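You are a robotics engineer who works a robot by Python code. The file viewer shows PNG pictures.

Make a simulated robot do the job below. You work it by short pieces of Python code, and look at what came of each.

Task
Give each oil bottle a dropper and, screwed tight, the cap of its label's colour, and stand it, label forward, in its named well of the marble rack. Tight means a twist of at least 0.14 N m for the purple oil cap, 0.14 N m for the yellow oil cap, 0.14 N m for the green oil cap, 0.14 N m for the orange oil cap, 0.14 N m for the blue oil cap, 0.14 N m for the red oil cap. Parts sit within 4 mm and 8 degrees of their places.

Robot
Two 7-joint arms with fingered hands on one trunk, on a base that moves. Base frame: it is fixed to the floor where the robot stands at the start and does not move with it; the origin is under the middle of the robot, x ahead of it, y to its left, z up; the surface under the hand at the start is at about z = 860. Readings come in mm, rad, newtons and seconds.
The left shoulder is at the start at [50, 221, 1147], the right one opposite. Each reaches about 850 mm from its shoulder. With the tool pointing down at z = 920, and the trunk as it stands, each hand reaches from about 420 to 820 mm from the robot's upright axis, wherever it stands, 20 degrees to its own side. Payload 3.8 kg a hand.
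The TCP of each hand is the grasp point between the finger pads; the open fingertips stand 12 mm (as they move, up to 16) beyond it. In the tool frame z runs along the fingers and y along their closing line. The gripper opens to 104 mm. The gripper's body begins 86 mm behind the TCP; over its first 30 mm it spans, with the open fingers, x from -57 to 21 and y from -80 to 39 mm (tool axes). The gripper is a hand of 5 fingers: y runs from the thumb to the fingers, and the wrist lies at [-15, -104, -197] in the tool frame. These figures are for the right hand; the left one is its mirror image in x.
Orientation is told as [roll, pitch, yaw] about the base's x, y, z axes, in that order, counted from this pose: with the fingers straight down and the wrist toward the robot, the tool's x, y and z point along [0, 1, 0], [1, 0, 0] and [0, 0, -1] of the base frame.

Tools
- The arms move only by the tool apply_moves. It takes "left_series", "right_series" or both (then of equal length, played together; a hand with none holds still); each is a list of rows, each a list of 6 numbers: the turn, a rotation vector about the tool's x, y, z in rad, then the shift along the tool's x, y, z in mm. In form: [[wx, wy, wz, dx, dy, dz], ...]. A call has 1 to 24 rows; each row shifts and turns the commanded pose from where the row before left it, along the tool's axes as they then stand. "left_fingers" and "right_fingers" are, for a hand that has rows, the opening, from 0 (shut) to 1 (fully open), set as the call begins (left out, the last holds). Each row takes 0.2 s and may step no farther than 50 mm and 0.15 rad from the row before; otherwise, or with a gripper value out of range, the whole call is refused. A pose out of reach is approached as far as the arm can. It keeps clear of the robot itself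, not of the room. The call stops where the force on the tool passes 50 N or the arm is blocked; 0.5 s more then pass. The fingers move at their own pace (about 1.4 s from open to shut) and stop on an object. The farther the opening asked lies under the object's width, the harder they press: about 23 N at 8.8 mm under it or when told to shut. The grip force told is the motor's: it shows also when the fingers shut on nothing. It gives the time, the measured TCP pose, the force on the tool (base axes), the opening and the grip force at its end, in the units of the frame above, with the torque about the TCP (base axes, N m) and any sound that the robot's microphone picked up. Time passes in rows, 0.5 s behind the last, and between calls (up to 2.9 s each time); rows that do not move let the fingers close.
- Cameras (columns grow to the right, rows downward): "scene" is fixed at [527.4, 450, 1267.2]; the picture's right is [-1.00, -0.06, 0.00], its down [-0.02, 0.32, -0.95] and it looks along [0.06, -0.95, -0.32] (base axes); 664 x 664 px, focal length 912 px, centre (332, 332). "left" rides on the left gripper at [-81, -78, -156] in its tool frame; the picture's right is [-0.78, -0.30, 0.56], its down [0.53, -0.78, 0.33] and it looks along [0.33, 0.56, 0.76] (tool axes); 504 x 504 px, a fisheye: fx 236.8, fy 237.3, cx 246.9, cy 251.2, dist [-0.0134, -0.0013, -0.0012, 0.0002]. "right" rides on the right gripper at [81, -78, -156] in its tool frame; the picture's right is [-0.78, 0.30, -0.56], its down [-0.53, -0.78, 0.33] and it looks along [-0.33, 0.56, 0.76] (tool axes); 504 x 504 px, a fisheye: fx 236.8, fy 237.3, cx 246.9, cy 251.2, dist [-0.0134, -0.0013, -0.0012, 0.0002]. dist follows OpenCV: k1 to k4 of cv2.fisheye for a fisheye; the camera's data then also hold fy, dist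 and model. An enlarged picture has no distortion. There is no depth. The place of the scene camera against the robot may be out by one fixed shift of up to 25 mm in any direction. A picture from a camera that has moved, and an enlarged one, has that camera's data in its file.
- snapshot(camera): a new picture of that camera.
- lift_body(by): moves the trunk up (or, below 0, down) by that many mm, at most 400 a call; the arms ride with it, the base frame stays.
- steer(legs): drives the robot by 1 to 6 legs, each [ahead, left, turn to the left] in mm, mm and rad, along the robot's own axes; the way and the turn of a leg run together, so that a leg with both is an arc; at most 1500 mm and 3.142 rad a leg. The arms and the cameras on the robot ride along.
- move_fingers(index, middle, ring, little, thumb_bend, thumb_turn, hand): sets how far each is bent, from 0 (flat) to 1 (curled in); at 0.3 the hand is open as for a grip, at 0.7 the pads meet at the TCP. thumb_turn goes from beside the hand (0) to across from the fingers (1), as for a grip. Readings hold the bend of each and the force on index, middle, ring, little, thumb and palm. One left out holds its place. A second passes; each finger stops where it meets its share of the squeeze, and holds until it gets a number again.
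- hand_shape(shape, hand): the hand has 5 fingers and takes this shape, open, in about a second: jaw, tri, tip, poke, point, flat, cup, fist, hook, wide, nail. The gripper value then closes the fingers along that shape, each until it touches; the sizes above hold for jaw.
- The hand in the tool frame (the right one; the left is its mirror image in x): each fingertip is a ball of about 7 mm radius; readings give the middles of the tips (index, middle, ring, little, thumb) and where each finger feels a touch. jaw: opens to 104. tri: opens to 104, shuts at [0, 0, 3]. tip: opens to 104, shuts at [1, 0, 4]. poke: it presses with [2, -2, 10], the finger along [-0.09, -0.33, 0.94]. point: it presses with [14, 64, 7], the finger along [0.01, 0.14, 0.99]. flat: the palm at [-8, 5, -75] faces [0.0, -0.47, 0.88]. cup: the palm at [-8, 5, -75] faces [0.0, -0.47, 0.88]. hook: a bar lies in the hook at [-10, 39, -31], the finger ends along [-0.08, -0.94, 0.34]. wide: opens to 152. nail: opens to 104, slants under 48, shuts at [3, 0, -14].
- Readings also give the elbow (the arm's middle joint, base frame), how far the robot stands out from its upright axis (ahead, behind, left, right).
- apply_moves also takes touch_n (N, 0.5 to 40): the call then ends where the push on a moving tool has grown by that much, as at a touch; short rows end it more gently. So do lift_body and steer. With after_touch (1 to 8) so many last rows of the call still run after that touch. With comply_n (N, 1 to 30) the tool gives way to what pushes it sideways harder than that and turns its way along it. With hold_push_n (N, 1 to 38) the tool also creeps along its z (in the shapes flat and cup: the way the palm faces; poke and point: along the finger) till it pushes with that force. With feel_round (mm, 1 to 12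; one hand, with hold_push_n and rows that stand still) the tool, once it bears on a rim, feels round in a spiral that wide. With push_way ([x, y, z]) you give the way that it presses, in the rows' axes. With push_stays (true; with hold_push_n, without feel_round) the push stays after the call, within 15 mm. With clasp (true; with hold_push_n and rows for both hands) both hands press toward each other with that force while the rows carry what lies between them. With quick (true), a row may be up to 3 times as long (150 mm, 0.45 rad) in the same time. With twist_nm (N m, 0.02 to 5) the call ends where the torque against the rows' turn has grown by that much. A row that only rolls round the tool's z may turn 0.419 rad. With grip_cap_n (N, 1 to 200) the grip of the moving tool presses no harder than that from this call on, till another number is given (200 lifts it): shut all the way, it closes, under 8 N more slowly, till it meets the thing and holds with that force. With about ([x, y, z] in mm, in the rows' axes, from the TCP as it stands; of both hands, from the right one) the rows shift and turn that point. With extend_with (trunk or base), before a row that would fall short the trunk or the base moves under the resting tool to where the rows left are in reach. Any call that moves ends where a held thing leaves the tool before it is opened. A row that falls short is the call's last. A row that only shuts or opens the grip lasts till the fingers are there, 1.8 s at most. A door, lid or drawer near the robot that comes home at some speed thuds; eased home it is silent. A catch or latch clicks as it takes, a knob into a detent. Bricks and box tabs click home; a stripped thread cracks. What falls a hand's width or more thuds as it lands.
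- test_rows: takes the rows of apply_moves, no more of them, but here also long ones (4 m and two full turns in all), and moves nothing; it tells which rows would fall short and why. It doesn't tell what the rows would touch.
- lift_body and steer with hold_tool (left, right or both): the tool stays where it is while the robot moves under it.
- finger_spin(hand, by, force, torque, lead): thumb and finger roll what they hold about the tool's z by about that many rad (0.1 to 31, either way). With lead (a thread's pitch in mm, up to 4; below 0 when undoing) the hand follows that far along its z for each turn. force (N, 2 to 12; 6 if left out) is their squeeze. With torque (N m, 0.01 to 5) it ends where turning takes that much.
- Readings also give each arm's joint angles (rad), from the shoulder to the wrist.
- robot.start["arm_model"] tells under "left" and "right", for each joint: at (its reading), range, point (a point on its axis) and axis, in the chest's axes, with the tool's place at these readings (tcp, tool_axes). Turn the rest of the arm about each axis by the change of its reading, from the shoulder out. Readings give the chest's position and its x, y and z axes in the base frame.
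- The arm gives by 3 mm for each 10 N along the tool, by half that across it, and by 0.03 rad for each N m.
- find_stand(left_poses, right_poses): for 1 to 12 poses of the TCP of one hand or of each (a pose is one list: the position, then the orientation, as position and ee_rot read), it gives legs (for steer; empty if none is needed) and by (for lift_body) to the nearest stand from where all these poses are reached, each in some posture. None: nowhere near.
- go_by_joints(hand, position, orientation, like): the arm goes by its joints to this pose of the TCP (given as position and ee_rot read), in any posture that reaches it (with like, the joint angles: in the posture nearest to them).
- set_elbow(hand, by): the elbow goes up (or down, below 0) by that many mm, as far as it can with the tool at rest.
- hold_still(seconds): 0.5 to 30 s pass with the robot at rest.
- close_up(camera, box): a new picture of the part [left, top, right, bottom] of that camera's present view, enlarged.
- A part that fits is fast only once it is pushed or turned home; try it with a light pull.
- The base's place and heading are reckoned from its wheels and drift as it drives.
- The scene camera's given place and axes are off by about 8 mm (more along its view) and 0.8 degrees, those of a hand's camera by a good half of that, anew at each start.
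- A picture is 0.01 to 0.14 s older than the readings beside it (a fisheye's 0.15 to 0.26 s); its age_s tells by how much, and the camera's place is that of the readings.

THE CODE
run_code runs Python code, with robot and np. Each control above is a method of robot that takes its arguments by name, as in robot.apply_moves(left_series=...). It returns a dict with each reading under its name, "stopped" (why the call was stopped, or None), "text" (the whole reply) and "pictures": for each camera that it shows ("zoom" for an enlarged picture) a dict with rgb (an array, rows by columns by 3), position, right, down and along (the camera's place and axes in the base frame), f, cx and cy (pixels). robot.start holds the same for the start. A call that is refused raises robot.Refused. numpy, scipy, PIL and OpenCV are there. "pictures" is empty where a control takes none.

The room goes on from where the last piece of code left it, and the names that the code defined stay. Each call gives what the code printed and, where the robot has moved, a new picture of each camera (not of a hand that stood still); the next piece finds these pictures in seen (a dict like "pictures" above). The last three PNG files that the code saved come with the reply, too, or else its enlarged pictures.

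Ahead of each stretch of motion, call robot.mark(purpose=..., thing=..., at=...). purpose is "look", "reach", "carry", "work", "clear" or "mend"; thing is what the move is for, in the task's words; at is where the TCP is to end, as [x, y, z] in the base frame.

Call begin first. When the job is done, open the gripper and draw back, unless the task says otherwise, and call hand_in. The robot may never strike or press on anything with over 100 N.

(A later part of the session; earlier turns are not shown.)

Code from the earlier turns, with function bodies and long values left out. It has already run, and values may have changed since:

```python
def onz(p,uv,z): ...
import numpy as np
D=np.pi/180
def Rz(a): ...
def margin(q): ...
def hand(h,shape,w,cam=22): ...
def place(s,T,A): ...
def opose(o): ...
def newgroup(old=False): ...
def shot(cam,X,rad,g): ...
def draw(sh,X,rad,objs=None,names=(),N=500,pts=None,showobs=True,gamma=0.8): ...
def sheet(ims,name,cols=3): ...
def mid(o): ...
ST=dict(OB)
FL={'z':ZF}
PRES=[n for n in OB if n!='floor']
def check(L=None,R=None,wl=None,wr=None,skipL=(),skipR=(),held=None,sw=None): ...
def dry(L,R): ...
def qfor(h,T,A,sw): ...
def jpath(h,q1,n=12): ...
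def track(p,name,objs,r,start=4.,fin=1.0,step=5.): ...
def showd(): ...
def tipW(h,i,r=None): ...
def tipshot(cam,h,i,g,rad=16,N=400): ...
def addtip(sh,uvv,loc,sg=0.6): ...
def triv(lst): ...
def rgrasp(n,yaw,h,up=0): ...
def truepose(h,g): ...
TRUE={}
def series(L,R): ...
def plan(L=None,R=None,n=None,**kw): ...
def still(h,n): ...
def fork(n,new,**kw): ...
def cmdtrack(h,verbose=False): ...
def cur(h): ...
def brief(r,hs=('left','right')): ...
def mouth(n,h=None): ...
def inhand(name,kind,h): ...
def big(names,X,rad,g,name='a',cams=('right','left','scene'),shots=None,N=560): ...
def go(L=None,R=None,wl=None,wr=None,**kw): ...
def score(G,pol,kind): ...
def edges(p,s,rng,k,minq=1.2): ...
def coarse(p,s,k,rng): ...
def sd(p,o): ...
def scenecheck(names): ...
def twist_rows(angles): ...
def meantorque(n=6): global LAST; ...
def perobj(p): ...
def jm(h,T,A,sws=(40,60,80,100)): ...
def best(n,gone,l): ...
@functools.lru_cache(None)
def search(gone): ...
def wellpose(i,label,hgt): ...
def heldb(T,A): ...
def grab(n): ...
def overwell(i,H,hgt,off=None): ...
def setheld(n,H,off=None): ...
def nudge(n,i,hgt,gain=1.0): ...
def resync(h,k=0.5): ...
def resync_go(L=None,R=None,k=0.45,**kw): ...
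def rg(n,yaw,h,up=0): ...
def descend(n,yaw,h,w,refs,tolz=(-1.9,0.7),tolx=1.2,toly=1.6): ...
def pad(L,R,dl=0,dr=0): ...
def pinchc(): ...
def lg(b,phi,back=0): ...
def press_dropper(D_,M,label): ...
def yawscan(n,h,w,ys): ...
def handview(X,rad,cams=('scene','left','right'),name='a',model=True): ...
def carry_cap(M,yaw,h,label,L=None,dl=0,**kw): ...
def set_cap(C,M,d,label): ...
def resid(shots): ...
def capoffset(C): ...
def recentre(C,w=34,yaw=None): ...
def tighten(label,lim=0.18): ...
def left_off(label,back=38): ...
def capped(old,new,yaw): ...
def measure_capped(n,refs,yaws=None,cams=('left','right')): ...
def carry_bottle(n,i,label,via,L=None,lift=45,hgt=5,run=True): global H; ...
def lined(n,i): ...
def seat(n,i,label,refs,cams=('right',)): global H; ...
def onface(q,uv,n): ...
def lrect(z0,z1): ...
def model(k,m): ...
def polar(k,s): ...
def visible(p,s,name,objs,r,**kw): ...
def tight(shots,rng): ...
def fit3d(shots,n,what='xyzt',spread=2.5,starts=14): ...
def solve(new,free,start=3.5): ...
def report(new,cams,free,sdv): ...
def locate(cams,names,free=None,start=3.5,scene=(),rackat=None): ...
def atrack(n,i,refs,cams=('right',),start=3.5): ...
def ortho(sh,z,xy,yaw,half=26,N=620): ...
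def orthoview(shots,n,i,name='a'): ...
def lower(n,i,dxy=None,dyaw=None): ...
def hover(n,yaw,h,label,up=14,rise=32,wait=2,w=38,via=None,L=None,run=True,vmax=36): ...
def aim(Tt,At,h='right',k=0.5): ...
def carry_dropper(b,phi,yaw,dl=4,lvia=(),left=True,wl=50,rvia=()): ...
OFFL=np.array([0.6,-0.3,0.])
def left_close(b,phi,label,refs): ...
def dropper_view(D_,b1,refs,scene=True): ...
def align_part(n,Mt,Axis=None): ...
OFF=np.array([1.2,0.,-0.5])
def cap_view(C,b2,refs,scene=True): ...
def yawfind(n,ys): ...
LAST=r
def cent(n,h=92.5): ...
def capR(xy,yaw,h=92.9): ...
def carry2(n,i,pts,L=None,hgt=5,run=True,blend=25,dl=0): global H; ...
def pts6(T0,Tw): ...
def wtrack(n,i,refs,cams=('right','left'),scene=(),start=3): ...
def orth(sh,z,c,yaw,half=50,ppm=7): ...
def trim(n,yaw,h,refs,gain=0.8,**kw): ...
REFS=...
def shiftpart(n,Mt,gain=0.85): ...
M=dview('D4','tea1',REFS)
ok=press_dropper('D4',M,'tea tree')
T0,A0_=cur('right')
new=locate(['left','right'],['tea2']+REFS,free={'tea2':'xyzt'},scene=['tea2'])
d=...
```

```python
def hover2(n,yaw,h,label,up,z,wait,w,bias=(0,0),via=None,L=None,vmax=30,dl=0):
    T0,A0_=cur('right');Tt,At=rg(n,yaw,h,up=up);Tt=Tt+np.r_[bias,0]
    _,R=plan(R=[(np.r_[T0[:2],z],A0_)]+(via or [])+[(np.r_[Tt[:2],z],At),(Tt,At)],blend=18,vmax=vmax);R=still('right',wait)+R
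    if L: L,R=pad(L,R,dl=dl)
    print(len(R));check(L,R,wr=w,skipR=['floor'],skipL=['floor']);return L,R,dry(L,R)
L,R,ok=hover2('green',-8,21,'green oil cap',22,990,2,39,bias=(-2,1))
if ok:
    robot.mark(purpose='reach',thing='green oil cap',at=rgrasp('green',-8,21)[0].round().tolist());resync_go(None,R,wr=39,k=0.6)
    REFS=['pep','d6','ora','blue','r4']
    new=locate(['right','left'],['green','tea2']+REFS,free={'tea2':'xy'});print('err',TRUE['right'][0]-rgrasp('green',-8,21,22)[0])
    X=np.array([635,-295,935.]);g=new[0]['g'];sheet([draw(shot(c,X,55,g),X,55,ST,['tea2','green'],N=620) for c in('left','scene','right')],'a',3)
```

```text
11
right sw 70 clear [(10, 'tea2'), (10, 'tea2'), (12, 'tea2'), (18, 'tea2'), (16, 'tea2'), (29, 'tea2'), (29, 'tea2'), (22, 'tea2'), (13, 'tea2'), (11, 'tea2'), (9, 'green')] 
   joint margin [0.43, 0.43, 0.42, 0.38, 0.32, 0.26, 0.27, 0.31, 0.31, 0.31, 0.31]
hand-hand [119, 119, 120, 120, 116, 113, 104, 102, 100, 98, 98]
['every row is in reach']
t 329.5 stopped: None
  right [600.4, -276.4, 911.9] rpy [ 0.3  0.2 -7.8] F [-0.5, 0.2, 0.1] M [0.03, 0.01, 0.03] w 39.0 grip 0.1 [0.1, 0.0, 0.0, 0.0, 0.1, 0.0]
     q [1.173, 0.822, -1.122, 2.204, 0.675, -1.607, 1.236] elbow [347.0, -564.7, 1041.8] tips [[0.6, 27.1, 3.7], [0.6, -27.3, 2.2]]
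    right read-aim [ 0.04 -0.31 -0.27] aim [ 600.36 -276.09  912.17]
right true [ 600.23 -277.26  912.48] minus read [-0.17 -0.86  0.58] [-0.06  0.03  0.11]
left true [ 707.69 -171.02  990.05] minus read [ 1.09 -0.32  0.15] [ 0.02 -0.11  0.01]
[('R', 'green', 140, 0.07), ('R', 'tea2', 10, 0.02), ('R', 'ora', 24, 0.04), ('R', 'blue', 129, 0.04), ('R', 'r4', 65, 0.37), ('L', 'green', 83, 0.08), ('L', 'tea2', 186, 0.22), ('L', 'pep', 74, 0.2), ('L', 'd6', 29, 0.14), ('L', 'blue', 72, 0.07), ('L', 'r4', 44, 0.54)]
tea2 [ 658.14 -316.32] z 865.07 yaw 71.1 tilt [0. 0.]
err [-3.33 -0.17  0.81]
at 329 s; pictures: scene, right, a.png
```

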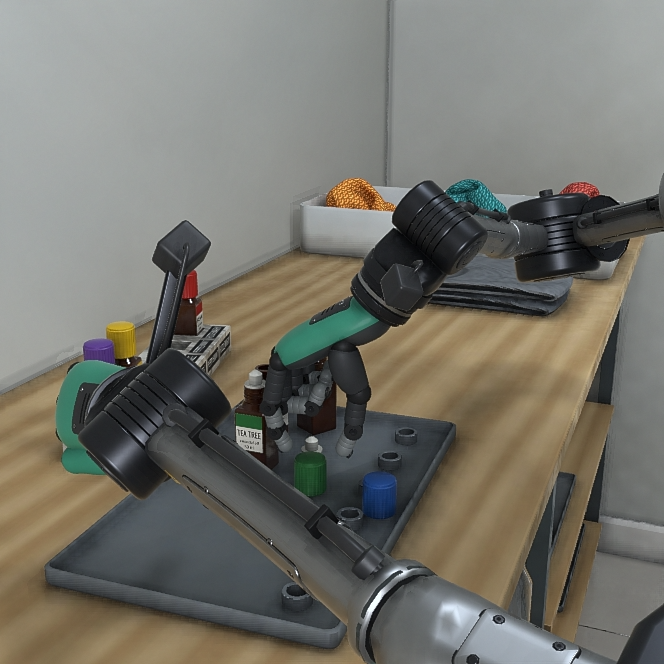

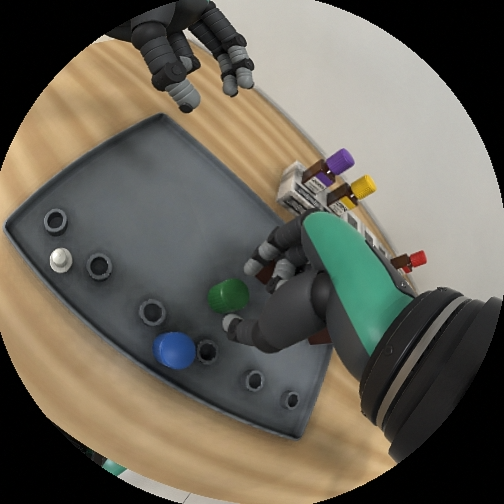

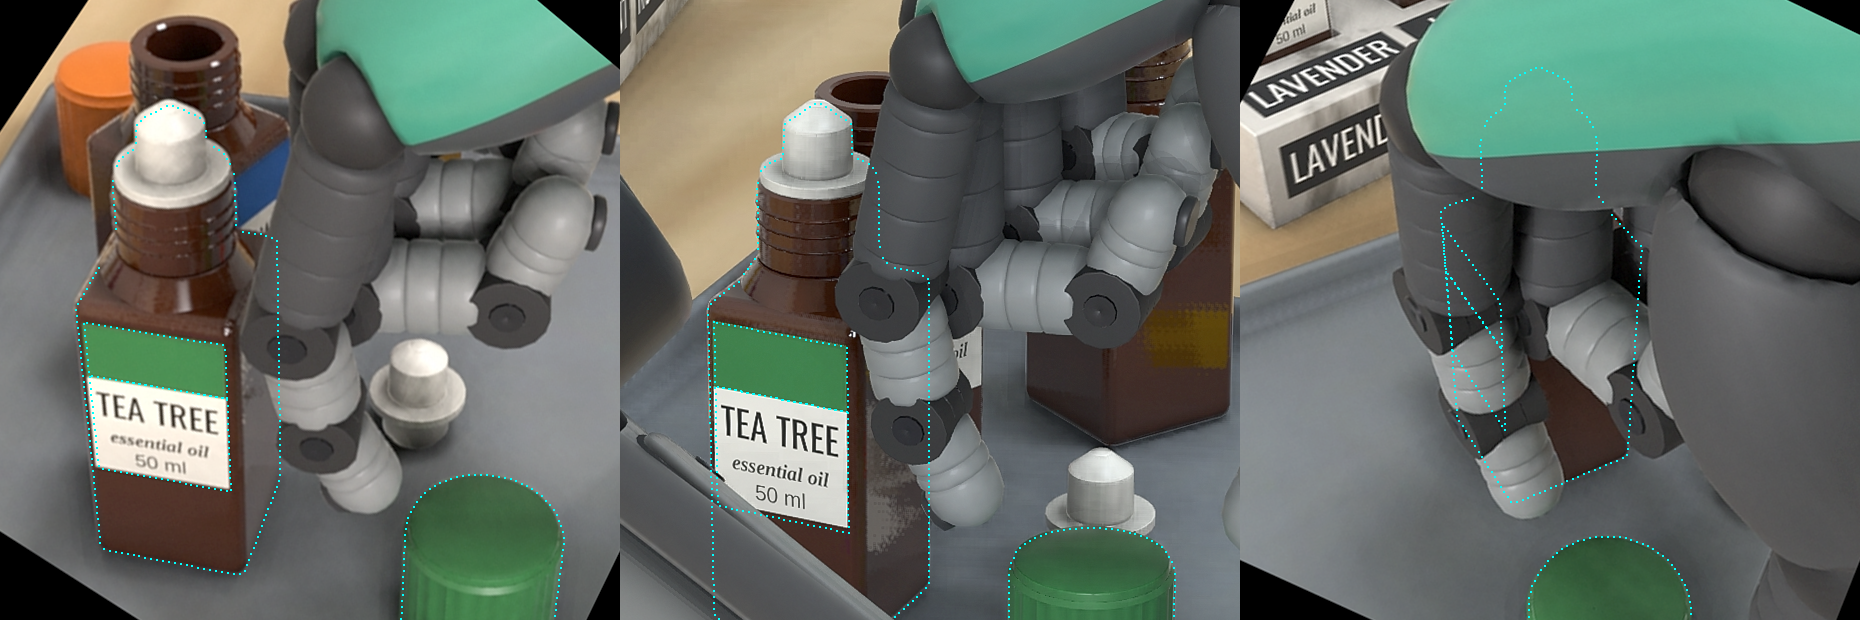

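```python
REFS=['blue','r4','r3','r5','ora']
ok=descend('green',-8,21,38,REFS,tolz=(-3,2),tolx=1.2,toly=2.2);print(ok)
if ok: r=go(None,still('right',3),wr=0,grip_cap_n=10)
new=locate(['right','left'],['green','tea2']+REFS,free={'tea2':'xy','green':'xzt'},scene=['green']);capoffset('green');big(['green','tea2'],mid(ST['green'])+[15,0,20],50,new[0]['g'],shots=new)
```

```text
t 331.5 stopped: None
  right [602.9, -277.2, 890.8] rpy [-0.2 -0.1 -8.4] F [-0.4, -0.2, -0.5] M [0.01, 0.02, -0.03] w 38.7 grip 0.1 [0.0, 0.1, 0.1, 0.1, 0.0, 0.0]
     q [1.138, 0.817, -1.154, 2.18, 0.616, -1.574, 1.244] elbow [342.5, -560.2, 1035.1] tips [[0.6, 25.8, 4.4], [0.6, -27.3, 2.2]]
    right read-aim [-0.14 -0.6   1.11] aim [ 603.04 -276.6   889.69]
right true [ 602.79 -278.69  891.55] minus read [-0.11 -1.49  0.75] [-0.21  0.02  0.17]
[('R', 'green', 148, 0.1), ('R', 'blue', 147, 0.05), ('R', 'r4', 59, 0.29), ('R', 'r3', 75, 0.25), ('R', 'r5', 68, 0.37), ('R', 'ora', 15, 0.12)]
error base [-0.77 -1.6   1.88] tool [-1.69 -0.54 -1.88]
False
right true [ 602.8  -278.68  891.68] minus read [-0.1  -1.48  0.88] [-0.36  0.    0.17]
left true [ 707.77 -171.15  990.09] minus read [ 1.17 -0.35  0.29] [ 0.03 -0.09  0.  ]
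[('R', 'green', 147, 0.1), ('R', 'blue', 147, 0.06), ('R', 'r4', 59, 0.29), ('R', 'r3', 71, 0.2), ('R', 'r5', 69, 0.34), ('R', 'ora', 15, 0.14), ('L', 'green', 82, 0.06), ('L', 'tea2', 159, 0.23), ('L', 'blue', 72, 0.07), ('L', 'r4', 35, 0.56), ('L', 'r3', 51, 0.67), ('L', 'ora', 23, 0.13), ('S', 'green', 159, 0.07)]
tea2 [ 658.44 -316.57] z 865.07 yaw 72.2 tilt [0. 0.]
green [ 604.29 -277.94] z 865.07 yaw 0 tilt [-0.82 -0.25]
cap in tool [1.01 1.36 6.61]
at 331 s; pictures: scene, right, a.png
```

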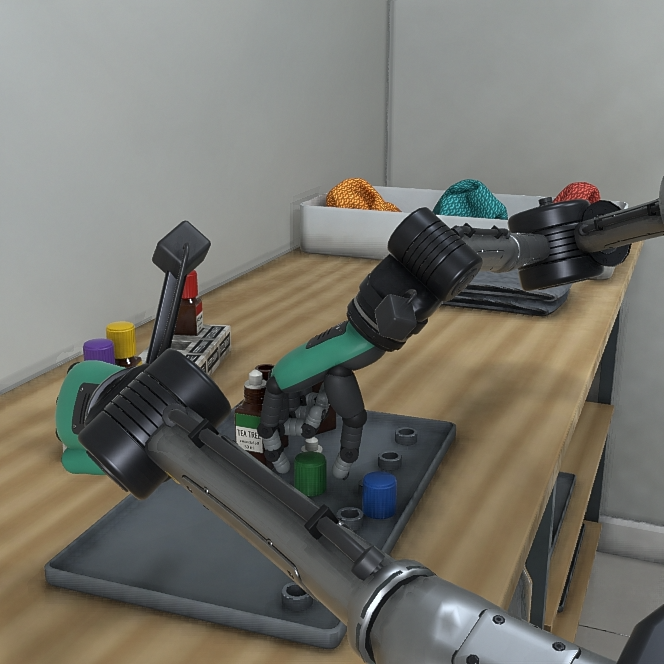

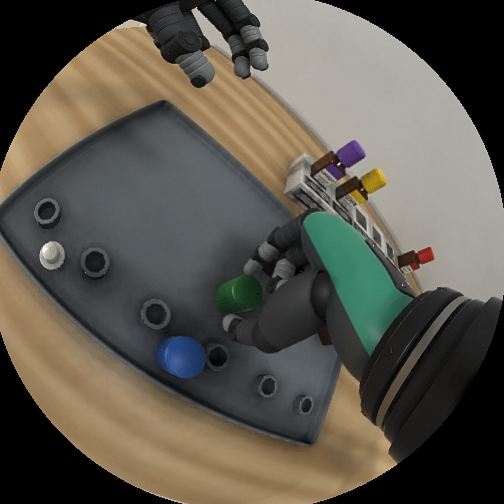

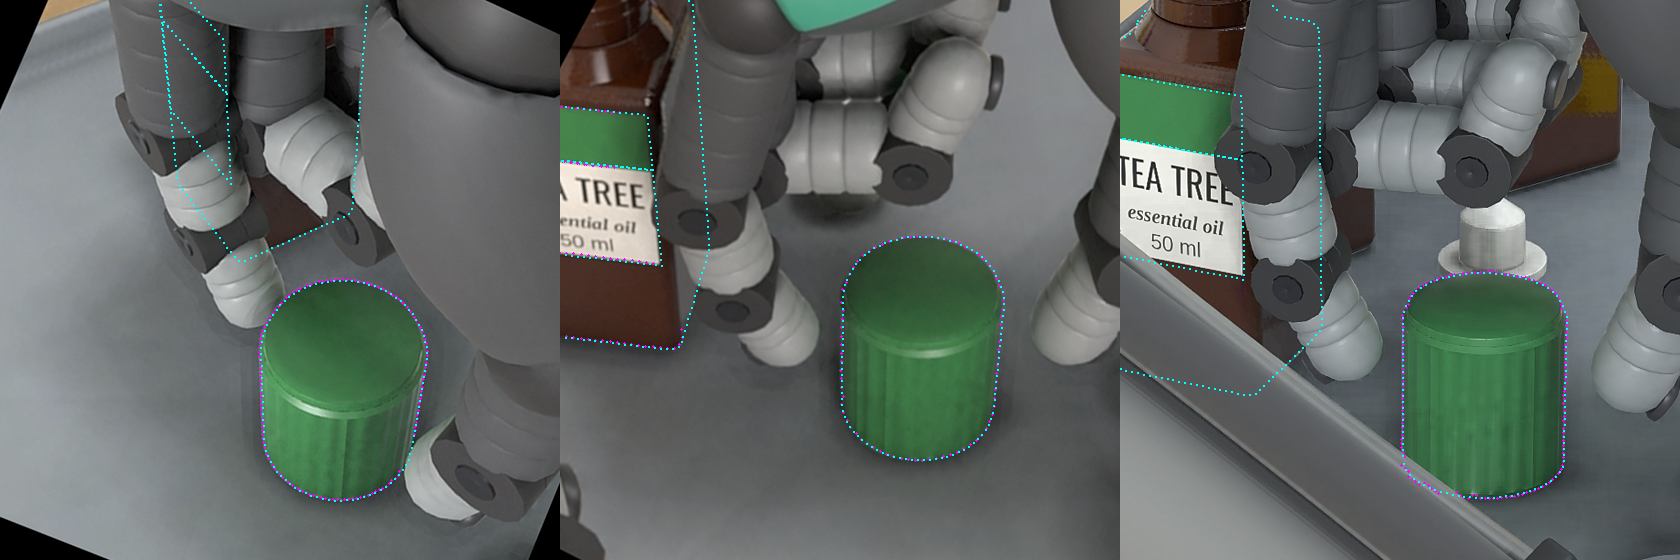

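```python
Tc,Ac=cur('right');Tn=Tc+Ac@np.array([0.5,0.3,1.2])
r=go(None,[(Tn,Ac)]*4,wr=0,grip_cap_n=10)
new=locate(['right','left'],['green','tea2']+REFS,free={'tea2':'xy','green':'xzt'},scene=['green']);capoffset('green')
ST['tea2'].update(xy=np.array([658.15,-316.3]),yaw=71.3);PRES.remove('green');PHI=71.3-180
def lturn(b,phi0,phi1,n,dxy=(0,0),lift=0.0):
    T,A=cur('left');c=np.r_[ST[b]['xy'],T[2]]-[*(TRUE['left'][0]-T)[:2],0];out=[]
    for k in range(1,n+1):
        s=k/n;s=s*s*(3-2*s);Rr=Rz((phi1-phi0)*s*D);out.append((c+Rr@(T-c)+np.r_[dxy,0]*s+[0,0,lift*np.sin(np.pi*k/n)],Rr@A))
    return out
M=mouth('tea2')
L,_=plan(L=[lg('tea2',PHI,55),lg('tea2',PHI)],vmax=26)
L,R,ok=carry_cap(M,-36,21.5,'green',L=L,dl=3,wl=50)
Lt=[lg('tea2',p) for p in np.linspace(PHI,-62,10)]
print(dry(L+Lt,R+[R[-1]]*10))
check(Lt,[R[-1]]*10,wl=30,held='c',skipR=['floor','tea2'],skipL=['floor','tea2'])
big(['green'],mid(ST['green']),40,new[0]['g'],shots=new)
```

```text
t 332.7 stopped: None
  right [602.8, -277.0, 888.2] rpy [-0.2 -0.1 -8.4] F [-0.1, 0.1, -0.1] M [0.03, -0.02, -0.01] w 24.9 grip 10.2 [8.6, 0.1, 0.1, 0.1, 8.6, 0.1]
     q [1.136, 0.813, -1.157, 2.176, 0.613, -1.574, 1.246] elbow [343.2, -561.8, 1031.4] tips [[1.3, 16.6, 4.0], [0.8, -21.0, 3.8]]
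  > left_mean force: [0.11, 0.05, 0.14]
  > right_mean force: [-0.1, -0.24, 0.27]
  > right_touch: [[-0.5, 13.3, 3.8], -, -, -, [1.0, -15.9, 2.9]]
    right read-aim [-0.57 -0.67 -0.62] aim [ 603.37 -276.33  888.82]
right true [ 603.05 -278.37  887.53] minus read [ 0.25 -1.37 -0.67] [-0.32 -0.    0.14]
left true [ 708.18 -171.07  990.36] minus read [ 1.58 -0.27  0.56] [ 0.08 -0.08 -0.05]
[('R', 'green', 131, 0.08), ('R', 'blue', 148, 0.07), ('R', 'r4', 69, 0.27), ('R', 'r3', 69, 0.2), ('R', 'r5', 73, 0.35), ('R', 'ora', 14, 0.13), ('L', 'green', 67, 0.09), ('L', 'tea2', 171, 0.22), ('L', 'blue', 72, 0.1), ('L', 'r4', 39, 0.57), ('L', 'r3', 51, 0.68), ('L', 'ora', 31, 0.14), ('S', 'green', 119, 0.11)]
tea2 [ 658.51 -316.57] z 865.07 yaw 71.5 tilt [0. 0.]
green [ 602.65 -277.84] z 865.07 yaw 0 tilt [-0.14 -0.99]
cap in tool [ 0.49 -0.48  2.46]
left sw 76 clear [(131, 'r2'), (131, 'r2'), (131, 'r2'), (127, 'r2'), (118, 'tea2'), (96, 'tea2'), (73, 'tea2'), (50, 'tea2'), (27, 'tea2'), (11, 'tea2'), (9, 'tea2'), (9, 'tea2'), (9, 'tea2')] 
   joint margin [0.85, 0.85, 0.85, 0.85, 0.85, 0.85, 0.86, 0.87, 0.89, 0.91, 0.91, 0.89, 0.89]
right sw 72 clear [(7, 'tea2'), (12, 'tea2'), (22, 'tea2'), (37, 'tea2'), (39, 'tea2'), (27, 'tea2'), (16, 'tea2'), (13, 'tea2'), (11, 'tea2'), (7, 'tea2'), (7, 'tea2'), (7, 'tea2'), (7, 'tea2')] 
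   joint margin [0.33, 0.32, 0.32, 0.27, 0.2, 0.15, 0.11, 0.08, 0.07, 0.07, 0.07, 0.07, 0.07]
hand-hand [96, 98, 102, 101, 95, 80, 66, 56, 51, 47, 50, 52, 52]
['every row is in reach']
['every row is in reach']
True
left sw 76 clear [(22, 'pep'), (22, 'pep'), (22, 'pep'), (22, 'pep'), (22, 'pep'), (22, 'pep'), (22, 'pep'), (22, 'pep'), (22, 'pep'), (0, 'pep')] 
   joint margin [0.89, 0.89, 0.89, 0.89, 0.89, 0.89, 0.89, 0.89, 0.89, -0.06]
right sw 72 clear [(38, 'pep'), (38, 'pep'), (38, 'pep'), (38, 'pep'), (38, 'pep'), (38, 'pep'), (38, 'pep'), (38, 'pep'), (38, 'pep'), (38, 'pep')] 
   joint margin [0.07, 0.07, 0.07, 0.07, 0.07, 0.07, 0.07, 0.07, 0.07, 0.07]
hand-hand [48, 48, 48, 48, 48, 48, 48, 48, 48, 43]
at 333 s; pictures: scene, right, a.png
```

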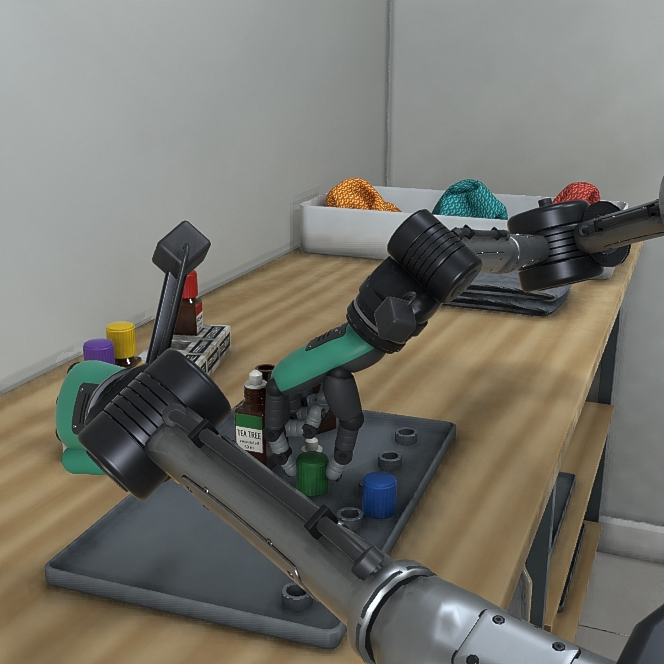

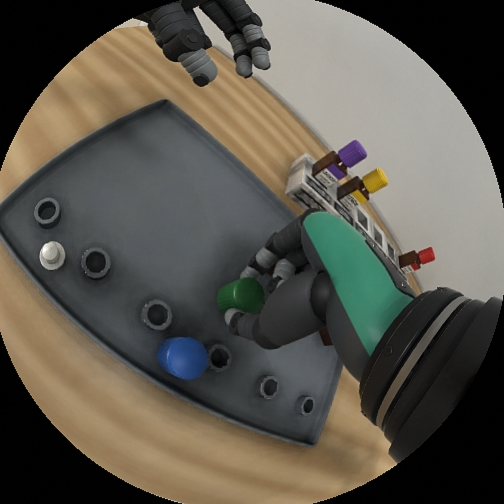

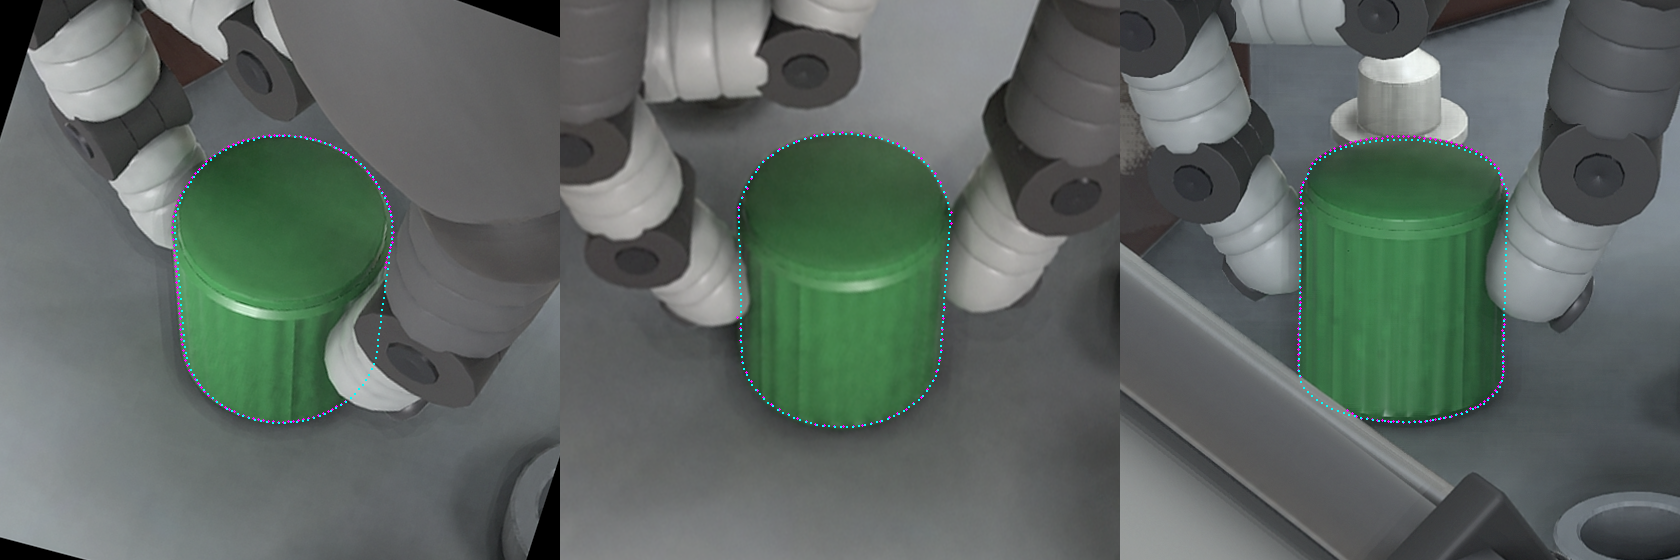

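```python
def lrot(b,phi,dphi,dxy=(0,0)):
    T,A=lg(b,phi);c=np.r_[ST[b]['xy'],T[2]]-np.r_[OFFL[:2],0];Rr=Rz(dphi*D);return c+Rr@(T-c)+np.r_[dxy,0],Rr@A
Lt=[lrot('tea2',PHI,d) for d in np.linspace(0,63,10)]
check(Lt,[R[-1]]*10,wl=30,held='c',skipR=['floor','tea2'],skipL=['floor','tea2'])
print([round(jm('left',*p),2) for p in Lt])
print(dry(L+Lt,R+[R[-1]]*10))
Rt=[capR(ST['tea2']['xy'],y) for y in range(-20,-66,-5)];Rt=[(T-OFF,A) for T,A in Rt]
for sw in (30,45,60,72): print(sw,[round(margin('right',qfor('right',*p,sw)),2) if 0 else round(jm('right',*p,sws=(sw,)),2) for p in Rt])
print(dry(None,R+Rt[3:]))
print(robot.start['arm_model']['right'])
```

```text
left sw 76 clear [(22, 'pep'), (25, 'pep'), (27, 'pep'), (24, 'pep'), (22, 'pep'), (20, 'pep'), (17, 'pep'), (14, 'pep'), (12, 'pep'), (9, 'pep')] 
   joint margin [0.89, 0.85, 0.78, 0.67, 0.52, 0.41, 0.33, 0.26, 0.2, 0.15]
right sw 72 clear [(38, 'pep'), (38, 'pep'), (38, 'pep'), (38, 'pep'), (38, 'pep'), (38, 'pep'), (38, 'pep'), (38, 'pep'), (38, 'pep'), (38, 'pep')] 
   joint margin [0.07, 0.07, 0.07, 0.07, 0.07, 0.07, 0.07, 0.07, 0.07, 0.07]
hand-hand [48, 48, 48, 48, 44, 42, 40, 39, 39, 40]
[0.9, 0.85, 0.78, 0.72, 0.68, 0.67, 0.6, 0.55, 0.49, 0.43]
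['every row is in reach']
True
30 [0.05, 0.01, -0.03, -0.07, -0.11, -0.14, -0.18, -0.22, -0.25, -0.29]
45 [0.1, 0.05, 0.0, -0.04, -0.09, -0.13, -0.18, -0.22, -0.26, -0.3]
60 [0.2, 0.14, 0.09, 0.03, -0.02, -0.07, -0.12, -0.16, -0.2, -0.24]
72 [0.3, 0.24, 0.18, 0.13, 0.07, 0.02, -0.03, -0.08, -0.12, -0.16]
['every row is in reach']
True
{'at': [1.01439, 2.23996, -0.6901, 2.16089, 1.99247, -0.93218, 0.13491], 'range': [[-1.15192, 2.96706], [-0.40143, 2.56563], [-2.56563, 2.56563], [0.03491, 2.51327], [-2.86234, 2.86234], [-2.00713, 2.00713], [-3.00197, 3.00197]], 'point': [[39.7, -151.9, 0.3], [39.7, -221.0, 0.3], [-6.4, -289.7, 29.0], [-89.5, -461.7, 107.5], [14.4, -476.1, 137.0], [233.8, -451.9, 168.9], [272.8, -451.9, 130.1]], 'axis': [[0.0, -1.0, 0.0001], [-0.5279, -0.0001, -0.8493], [-0.5269, -0.7843, 0.3276], [-0.1777, 0.4786, 0.8599], [0.9838, 0.1083, 0.143], [0.0952, -0.9909, 0.0951], [0.7084, 0.0003, -0.7058]], 'slides': [False, False, False, False, False, False, False], 'tcp': [365.1, -436.8, -11.6], 'tool_axes': [[-0.0003, 1.0, 0.0002], [0.99, 0.0002, 0.141], [0.141, 0.0002, -0.99]]}
at 333 s; pictures: scene
```

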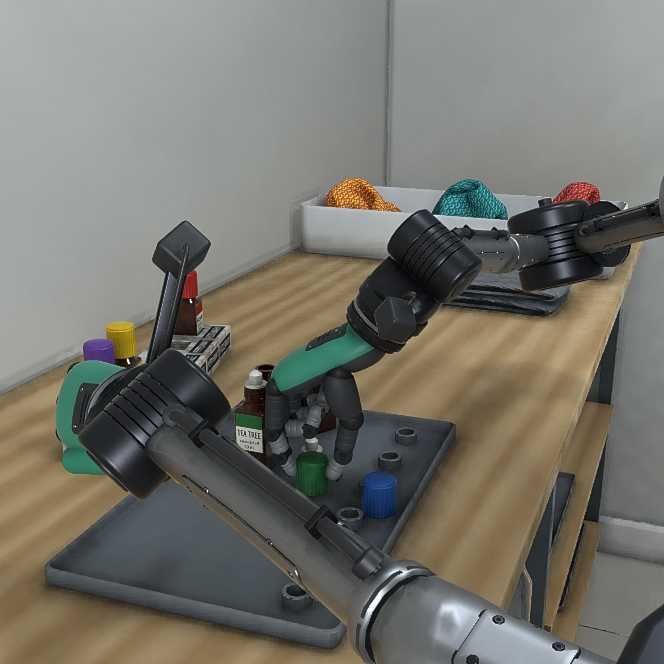

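```python
DXY=np.array([2.,7.]);M=mouth('tea2')+np.r_[DXY,0]
L,_=plan(L=[lg('tea2',PHI,55),lg('tea2',PHI)],vmax=26)
L,R,ok=carry_cap(M,-22,21.5,'green',L=L,dl=2,wl=50)
if ok:
    robot.mark(purpose='carry',thing='green oil cap to the tea tree oil bottle',at=R[-1][0].round().tolist())
    resync_go(L,R,wl=50);inhand('C4','c',19.5);REFS=['pep','d6','ora','blue','r4']
    okl=left_close('tea2',PHI,'tea tree',REFS);print(okl)
    M=cap_view('C4','tea2',REFS)
```

```text
left sw 76 clear [(131, 'r2'), (131, 'r2'), (127, 'r2'), (118, 'tea2'), (96, 'tea2'), (73, 'tea2'), (50, 'tea2'), (27, 'tea2'), (11, 'tea2'), (9, 'tea2'), (9, 'tea2'), (9, 'tea2')] 
   joint margin [0.85, 0.85, 0.85, 0.85, 0.85, 0.86, 0.87, 0.89, 0.91, 0.91, 0.89, 0.89]
right sw 72 clear [(7, 'tea2'), (12, 'tea2'), (20, 'tea2'), (33, 'tea2'), (41, 'tea2'), (23, 'tea2'), (14, 'tea2'), (10, 'tea2'), (7, 'tea2'), (7, 'tea2'), (7, 'tea2'), (7, 'tea2')] 
   joint margin [0.33, 0.32, 0.32, 0.28, 0.24, 0.22, 0.22, 0.22, 0.22, 0.22, 0.22, 0.22]
hand-hand [96, 97, 96, 87, 75, 62, 57, 46, 45, 49, 48, 47]
['every row is in reach']
t 335.6 stopped: None
  left [658.5, -314.9, 914.2] rpy [-63.1   0.  -18.5] F [-0.2, -0.1, -0.6] M [0.02, -0.01, -0.02] w 49.9 grip 0.1 [0.0, 0.0, 0.0, 0.0, 0.1, 0.0]
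     q [1.26, 0.49, -1.44, 1.571, 1.295, -0.283, 1.143] elbow [461.4, 180.5, 1028.8] tips [[-9.5, 32.1, 3.9], [8.5, 31.3, 3.9], [0.3, -32.5, 2.4]]
  right [658.4, -310.4, 995.2] rpy [  0.2  -0.2 -21.9] F [0.5, 0.4, 0.0] M [-0.02, 0.01, 0.0] w 24.6 grip 9.8 [9.3, 0.0, 0.0, 0.1, 9.3, 0.0]
     q [1.368, 0.703, -1.042, 1.96, 0.768, -1.798, 1.26] elbow [386.0, -540.9, 1080.0] tips [[1.3, 16.6, 4.0], [0.8, -21.0, 3.8]]
  > right_touch: [[0.4, 12.5, 3.2], -, -, -, [0.6, -15.6, 2.5]]
    left read-aim [ 0.09 -1.43  1.77] aim [ 658.41 -313.47  912.43]
    right read-aim [-2.18 -0.87  0.16] aim [ 660.58 -309.53  995.04]
left true [ 659.64 -316.43  914.52] minus read [ 1.14 -1.53  0.32] [ 0.07 -0.12 -0.12]
[('L', 'tea2', 101, 0.12), ('L', 'pep', 152, 0.24), ('L', 'd6', 69, 0.1), ('L', 'ora', 301, 0.22), ('L', 'blue', 113, 0.06), ('L', 'r4', 64, 0.34)]
left error in tool [-2.91  1.46  1.12]
t 337.3 stopped: None
  left [658.6, -314.6, 914.1] rpy [-63.1   0.  -18.5] F [-0.1, 0.1, 1.4] M [0.06, -0.01, 0.01] w 25.7 grip 15.0 [7.8, 8.2, 0.0, 0.0, 16.1, 0.1]
     q [1.26, 0.49, -1.44, 1.571, 1.295, -0.283, 1.141] elbow [461.4, 180.5, 1028.8] tips [[-8.9, 19.8, 4.0], [9.5, 19.7, 4.2], [-0.2, -22.1, 3.3]]
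  > left_mean force: [-0.13, -0.03, -0.01]
  > left_touch: [[-9.2, 14.8, 4.2], [9.6, 15.3, 3.8], -, -, [0.4, -16.5, 2.7]]
  > right_mean force: [-0.05, -0.08, 0.07]
  > right_touch: [[-0.1, 12.8, 3.7], -, -, -, [1.7, -14.7, 2.7]]
    left read-aim [ 0.15 -0.49  0.87] aim [ 658.45 -314.11  913.23]
True
left true [ 659.9  -315.63  914.38] minus read [ 1.3  -1.03  0.28] [-0.02 -0.05 -0.08]
right true [ 658.83 -311.89  994.66] minus read [ 0.33 -1.39 -0.44] [ 0.01 -0.    0.  ]
[('L', 'C4', 161, 0.04), ('L', 'tea2', 88, 0.09), ('L', 'pep', 147, 0.26), ('L', 'd6', 69, 0.09), ('L', 'ora', 302, 0.24), ('L', 'blue', 113, 0.05), ('L', 'r4', 60, 0.37), ('R', 'C4', 132, 0.06), ('R', 'tea2', 129, 0.15), ('R', 'pep', 25, 0.11), ('R', 'd6', 36, 0.04), ('R', 'ora', 101, 0.11), ('R', 'blue', 74, 0.08), ('R', 'r4', 64, 0.51), ('S', 'C4', 127, 0.1), ('S', 'tea2', 36, 0.3)]
C4 [ 659.59 -309.13] z 972.56 yaw 0 tilt [-1.05 -1.04]
tea2 [ 658.23 -315.55] z 865.07 yaw 71.3 tilt [-0.02  0.12]
== cap-mouth [ 1.17  6.4  22.31]
cap in tool [ 2.83 -0.34  2.11]
at 337 s; pictures: scene, right, left, a.png
```

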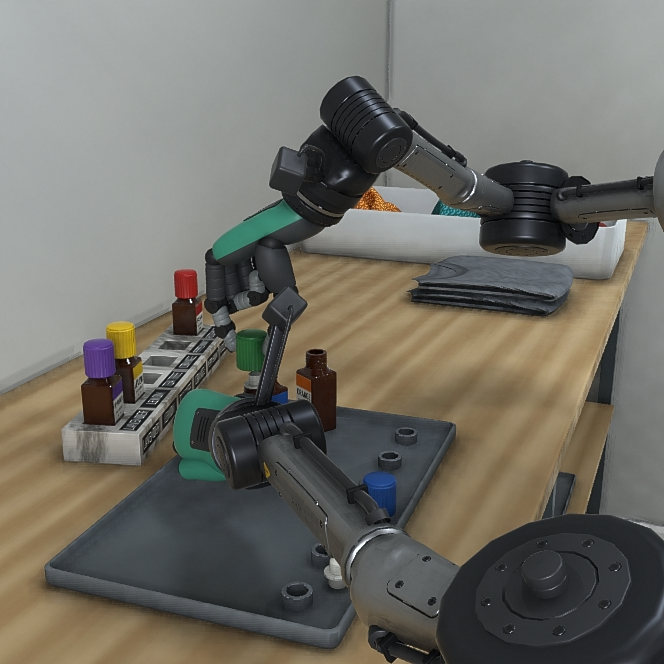

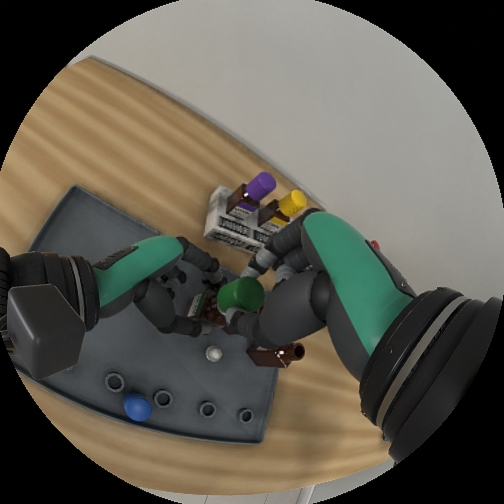

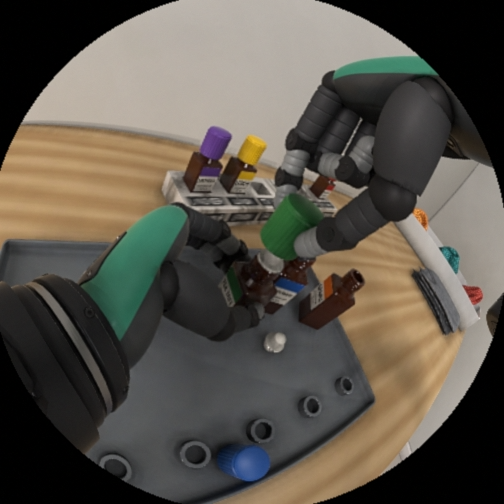

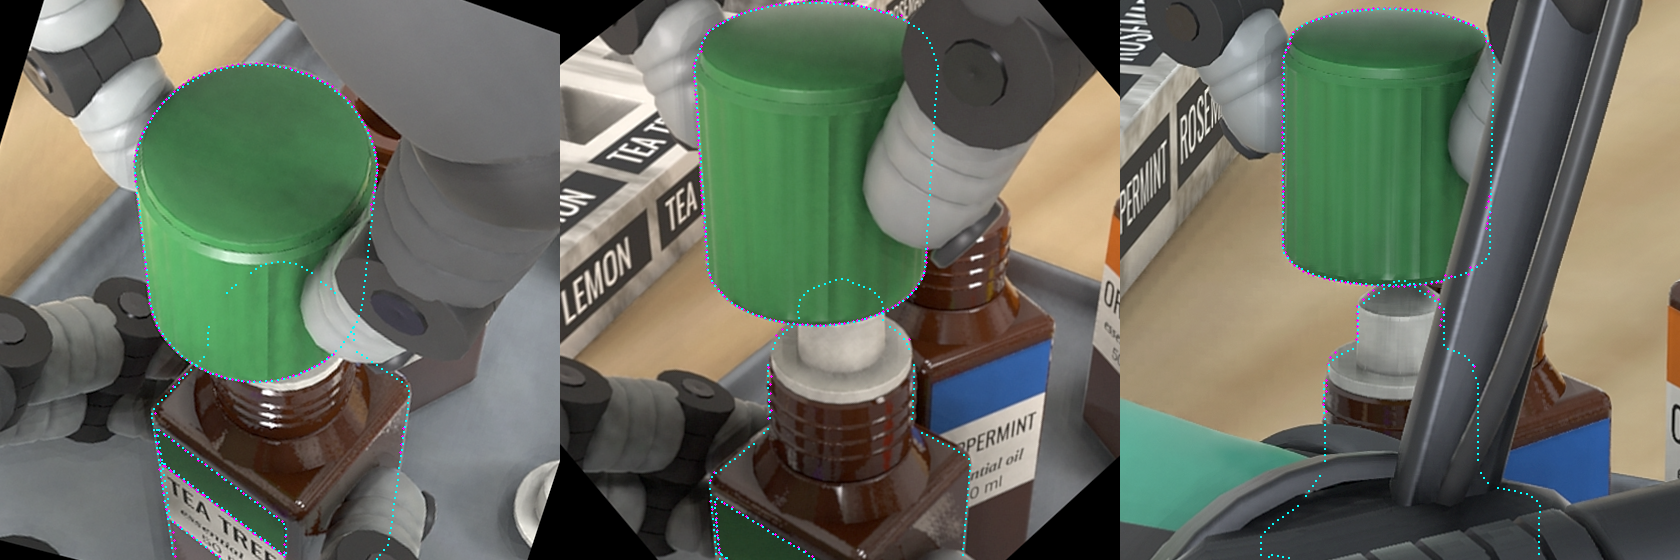

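```python
def lturn(b,dphi,n,dxy=(0,0),lift=0.0):
    T,A=cur('left');c=np.r_[ST[b]['xy'],T[2]]-np.r_[(TRUE['left'][0]-T)[:2],0];out=[]
    u=np.linspace(0,1,n+1)[1:];
    for k,s in enumerate(u):
        s2=0.6*s*s*(3-2*s)+0.4*s;Rr=Rz(dphi*s2*D);out.append((c+Rr@(T-c)+np.r_[dxy,0]*s2+[0,0,lift*np.sin(np.pi*s)],Rr@A))
    return out
Lt=lturn('tea2',53,10,(1.4,6.4),1.2)
check(Lt,still('right',10),wl=28,held='c',skipR=['floor','tea2','C4'],skipL=['floor','tea2'])
if dry(Lt,None):
    robot.mark(purpose='work',thing='turn the tea tree oil bottle so its label will face forward',at=Lt[-1][0].round().tolist())
    r=resync_go(Lt,None);ST['tea2']['yaw']+=53;ST['tea2']['xy']+=[1.4,6.4]
    new=locate(['left','right'],['C4','tea2']+REFS,free={'C4':'xzt','tea2':'xyzt'},scene=['C4'],start=4.5)
    new=locate(['left','right'],['C4','tea2']+REFS,free={'C4':'xzt','tea2':'xyzt'},scene=['C4'],start=2.5);M=mouth('tea2');print(opose(ST['C4'])[0]-M)
    big(['C4','tea2'],M+[0,0,-5],62,new[0]['g'],shots=new)
```

```text
left sw 78 clear [(23, 'pep'), (25, 'pep'), (27, 'pep'), (26, 'pep'), (24, 'pep'), (22, 'pep'), (21, 'pep'), (19, 'pep'), (18, 'pep'), (18, 'pep')] 
   joint margin [0.9, 0.84, 0.78, 0.66, 0.51, 0.41, 0.33, 0.27, 0.23, 0.2]
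right sw 70 clear [(43, 'pep'), (43, 'pep'), (43, 'pep'), (43, 'pep'), (43, 'pep'), (43, 'pep'), (43, 'pep'), (43, 'pep'), (43, 'pep'), (43, 'pep')] 
   joint margin [0.21, 0.21, 0.21, 0.21, 0.21, 0.21, 0.21, 0.21, 0.21, 0.21]
hand-hand [46, 46, 45, 45, 46, 46, 43, 41, 39, 39]
['every row is in reach']
t 339.6 stopped: None
  left [658.8, -304.9, 913.1] rpy [-63.3   0.1  33.9] F [0.5, 1.0, 2.8] M [0.02, -0.01, -0.03] w 26.2 grip 14.0 [5.8, 7.1, 0.0, 0.0, 12.8, 0.1]
     q [0.6, 0.089, -1.009, 1.813, -0.483, -1.19, 2.218] elbow [350.5, 76.0, 891.2] tips [[-8.9, 19.8, 4.0], [9.5, 19.7, 4.2], [-0.2, -22.1, 3.3]]
  > left_touch: [[-8.8, 14.6, 3.4], [8.8, 15.4, 3.8], -, -, [0.2, -16.9, 2.8]]
  > right_touch: [[-0.1, 13.0, 4.5], -, -, -, [0.8, -14.7, 2.4]]
    left read-aim [-0.45  1.45 -0.13] aim [ 659.25 -306.35  913.23]
left true [ 658.55 -303.89  913.35] minus read [-0.25  1.01  0.25] [ 0.27 -0.17 -0.9 ]
right true [ 658.35 -311.72  994.88] minus read [ 0.25 -1.12 -0.32] [ 0.04 -0.09  0.01]
[('L', 'C4', 139, 0.07), ('L', 'tea2', 119, 0.2), ('L', 'pep', 321, 0.22), ('L', 'd6', 69, 0.06), ('L', 'ora', 141, 0.28), ('L', 'blue', 27, 0.27), ('L', 'r4', 64, 0.3), ('R', 'C4', 133, 0.07), ('R', 'tea2', 174, 0.13), ('R', 'pep', 36, 0.15), ('R', 'd6', 16, 0.02), ('R', 'ora', 100, 0.16), ('R', 'r4', 12, 0.4), ('S', 'C4', 135, 0.18)]
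C4 [ 659.11 -309.12] z 972.49 yaw 0 tilt [-0.04 -0.79]
tea2 [ 660.55 -307.96] z 864.33 yaw 121.2 tilt [-0.31 -0.33]
left true [ 659.06 -304.32  912.72] minus read [ 0.26  0.58 -0.38] [ 0.22 -0.13 -1.09]
right true [ 658.36 -311.85  994.76] minus read [ 0.26 -1.25 -0.44] [ 0.05 -0.09 -0.01]
[('L', 'C4', 140, 0.08), ('L', 'tea2', 119, 0.2), ('L', 'pep', 320, 0.2), ('L', 'd6', 68, 0.1), ('L', 'ora', 139, 0.19), ('L', 'blue', 30, 0.2), ('L', 'r4', 66, 0.33), ('R', 'C4', 133, 0.07), ('R', 'tea2', 172, 0.14), ('R', 'pep', 35, 0.15), ('R', 'd6', 16, 0.02), ('R', 'ora', 100, 0.17), ('R', 'r4', 12, 0.39), ('S', 'C4', 136, 0.14)]
C4 [ 659.13 -309.27] z 972.32 yaw 0 tilt [ 0.05 -0.79]
tea2 [ 660.26 -308.12] z 864.67 yaw 121.1 tilt [-0.39 -0.17]
[-0.87 -1.73 22.48]
at 340 s; pictures: scene, left, a.png
```

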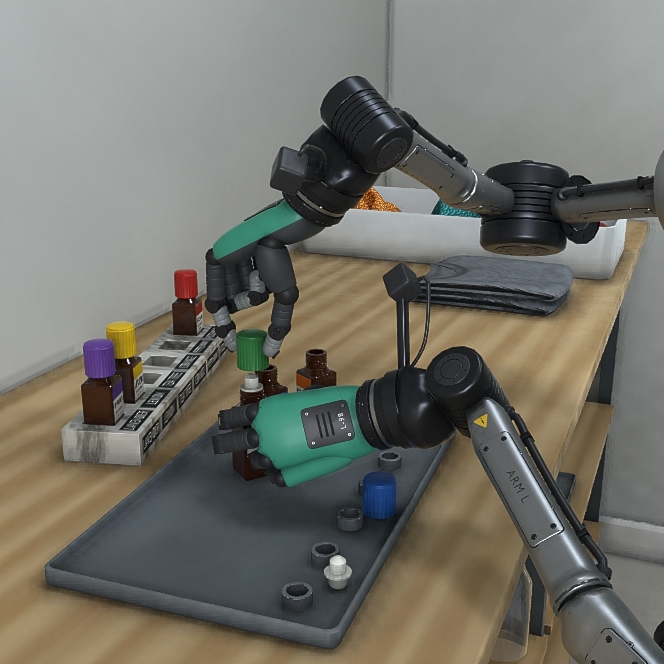

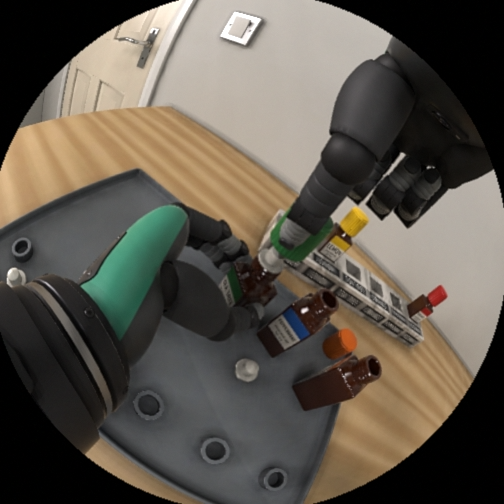

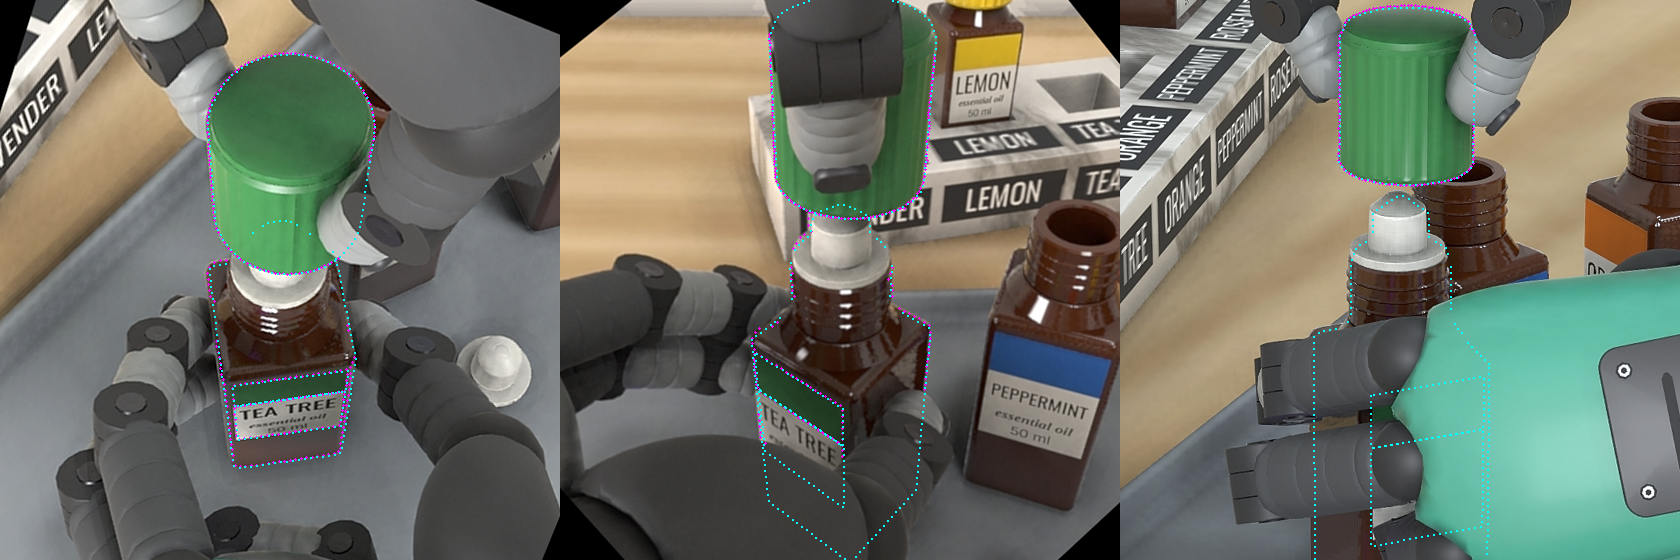

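```python
sc=seen['scene'];print([onz(sc,p,860.) for p in ((490,660),(560,460),(620,280))]) if 0 else None
def px2z(p,uv,z):
    d=np.array(p['along'])+np.array(p['right'])*(uv[0]-p['cx'])/p['f']+np.array(p['down'])*(uv[1]-p['cy'])/p['f'];return np.array(p['position'])+d*(z-p['position'][2])/d[2]
print([px2z(sc,p,860.).round() for p in ((487,655),(553,460),(618,280))],LAST['left_elbow'])
def neckview(X,rad=26,cams=('scene','left','right'),N=640):
    g=newgroup();ims=[];out={}
    for c in cams:
        sh=shot(c,X,rad,g);ims.append(draw(sh,X,rad,N=N));v=sh['v'];out[c]=v;print(c,np.round(v['position']),np.round(v['right'],2))
    sheet(ims,'a',len(ims));return out
NV=neckview(M+[0,0,14],28)
```

```text
[array([452., -76., 860.]), array([ 357., -377.,  860.]), array([  132., -1067.,   860.])] [350.5, 76.0, 891.2]
scene [ 541.  473. 1259.] [-0.99 -0.15  0.  ]
left [ 530. -266. 1058.] [-0.3  -0.95  0.  ]
right [ 616. -202. 1155.] [-0.92 -0.39  0.  ]
at 340 s; pictures: a.png
```

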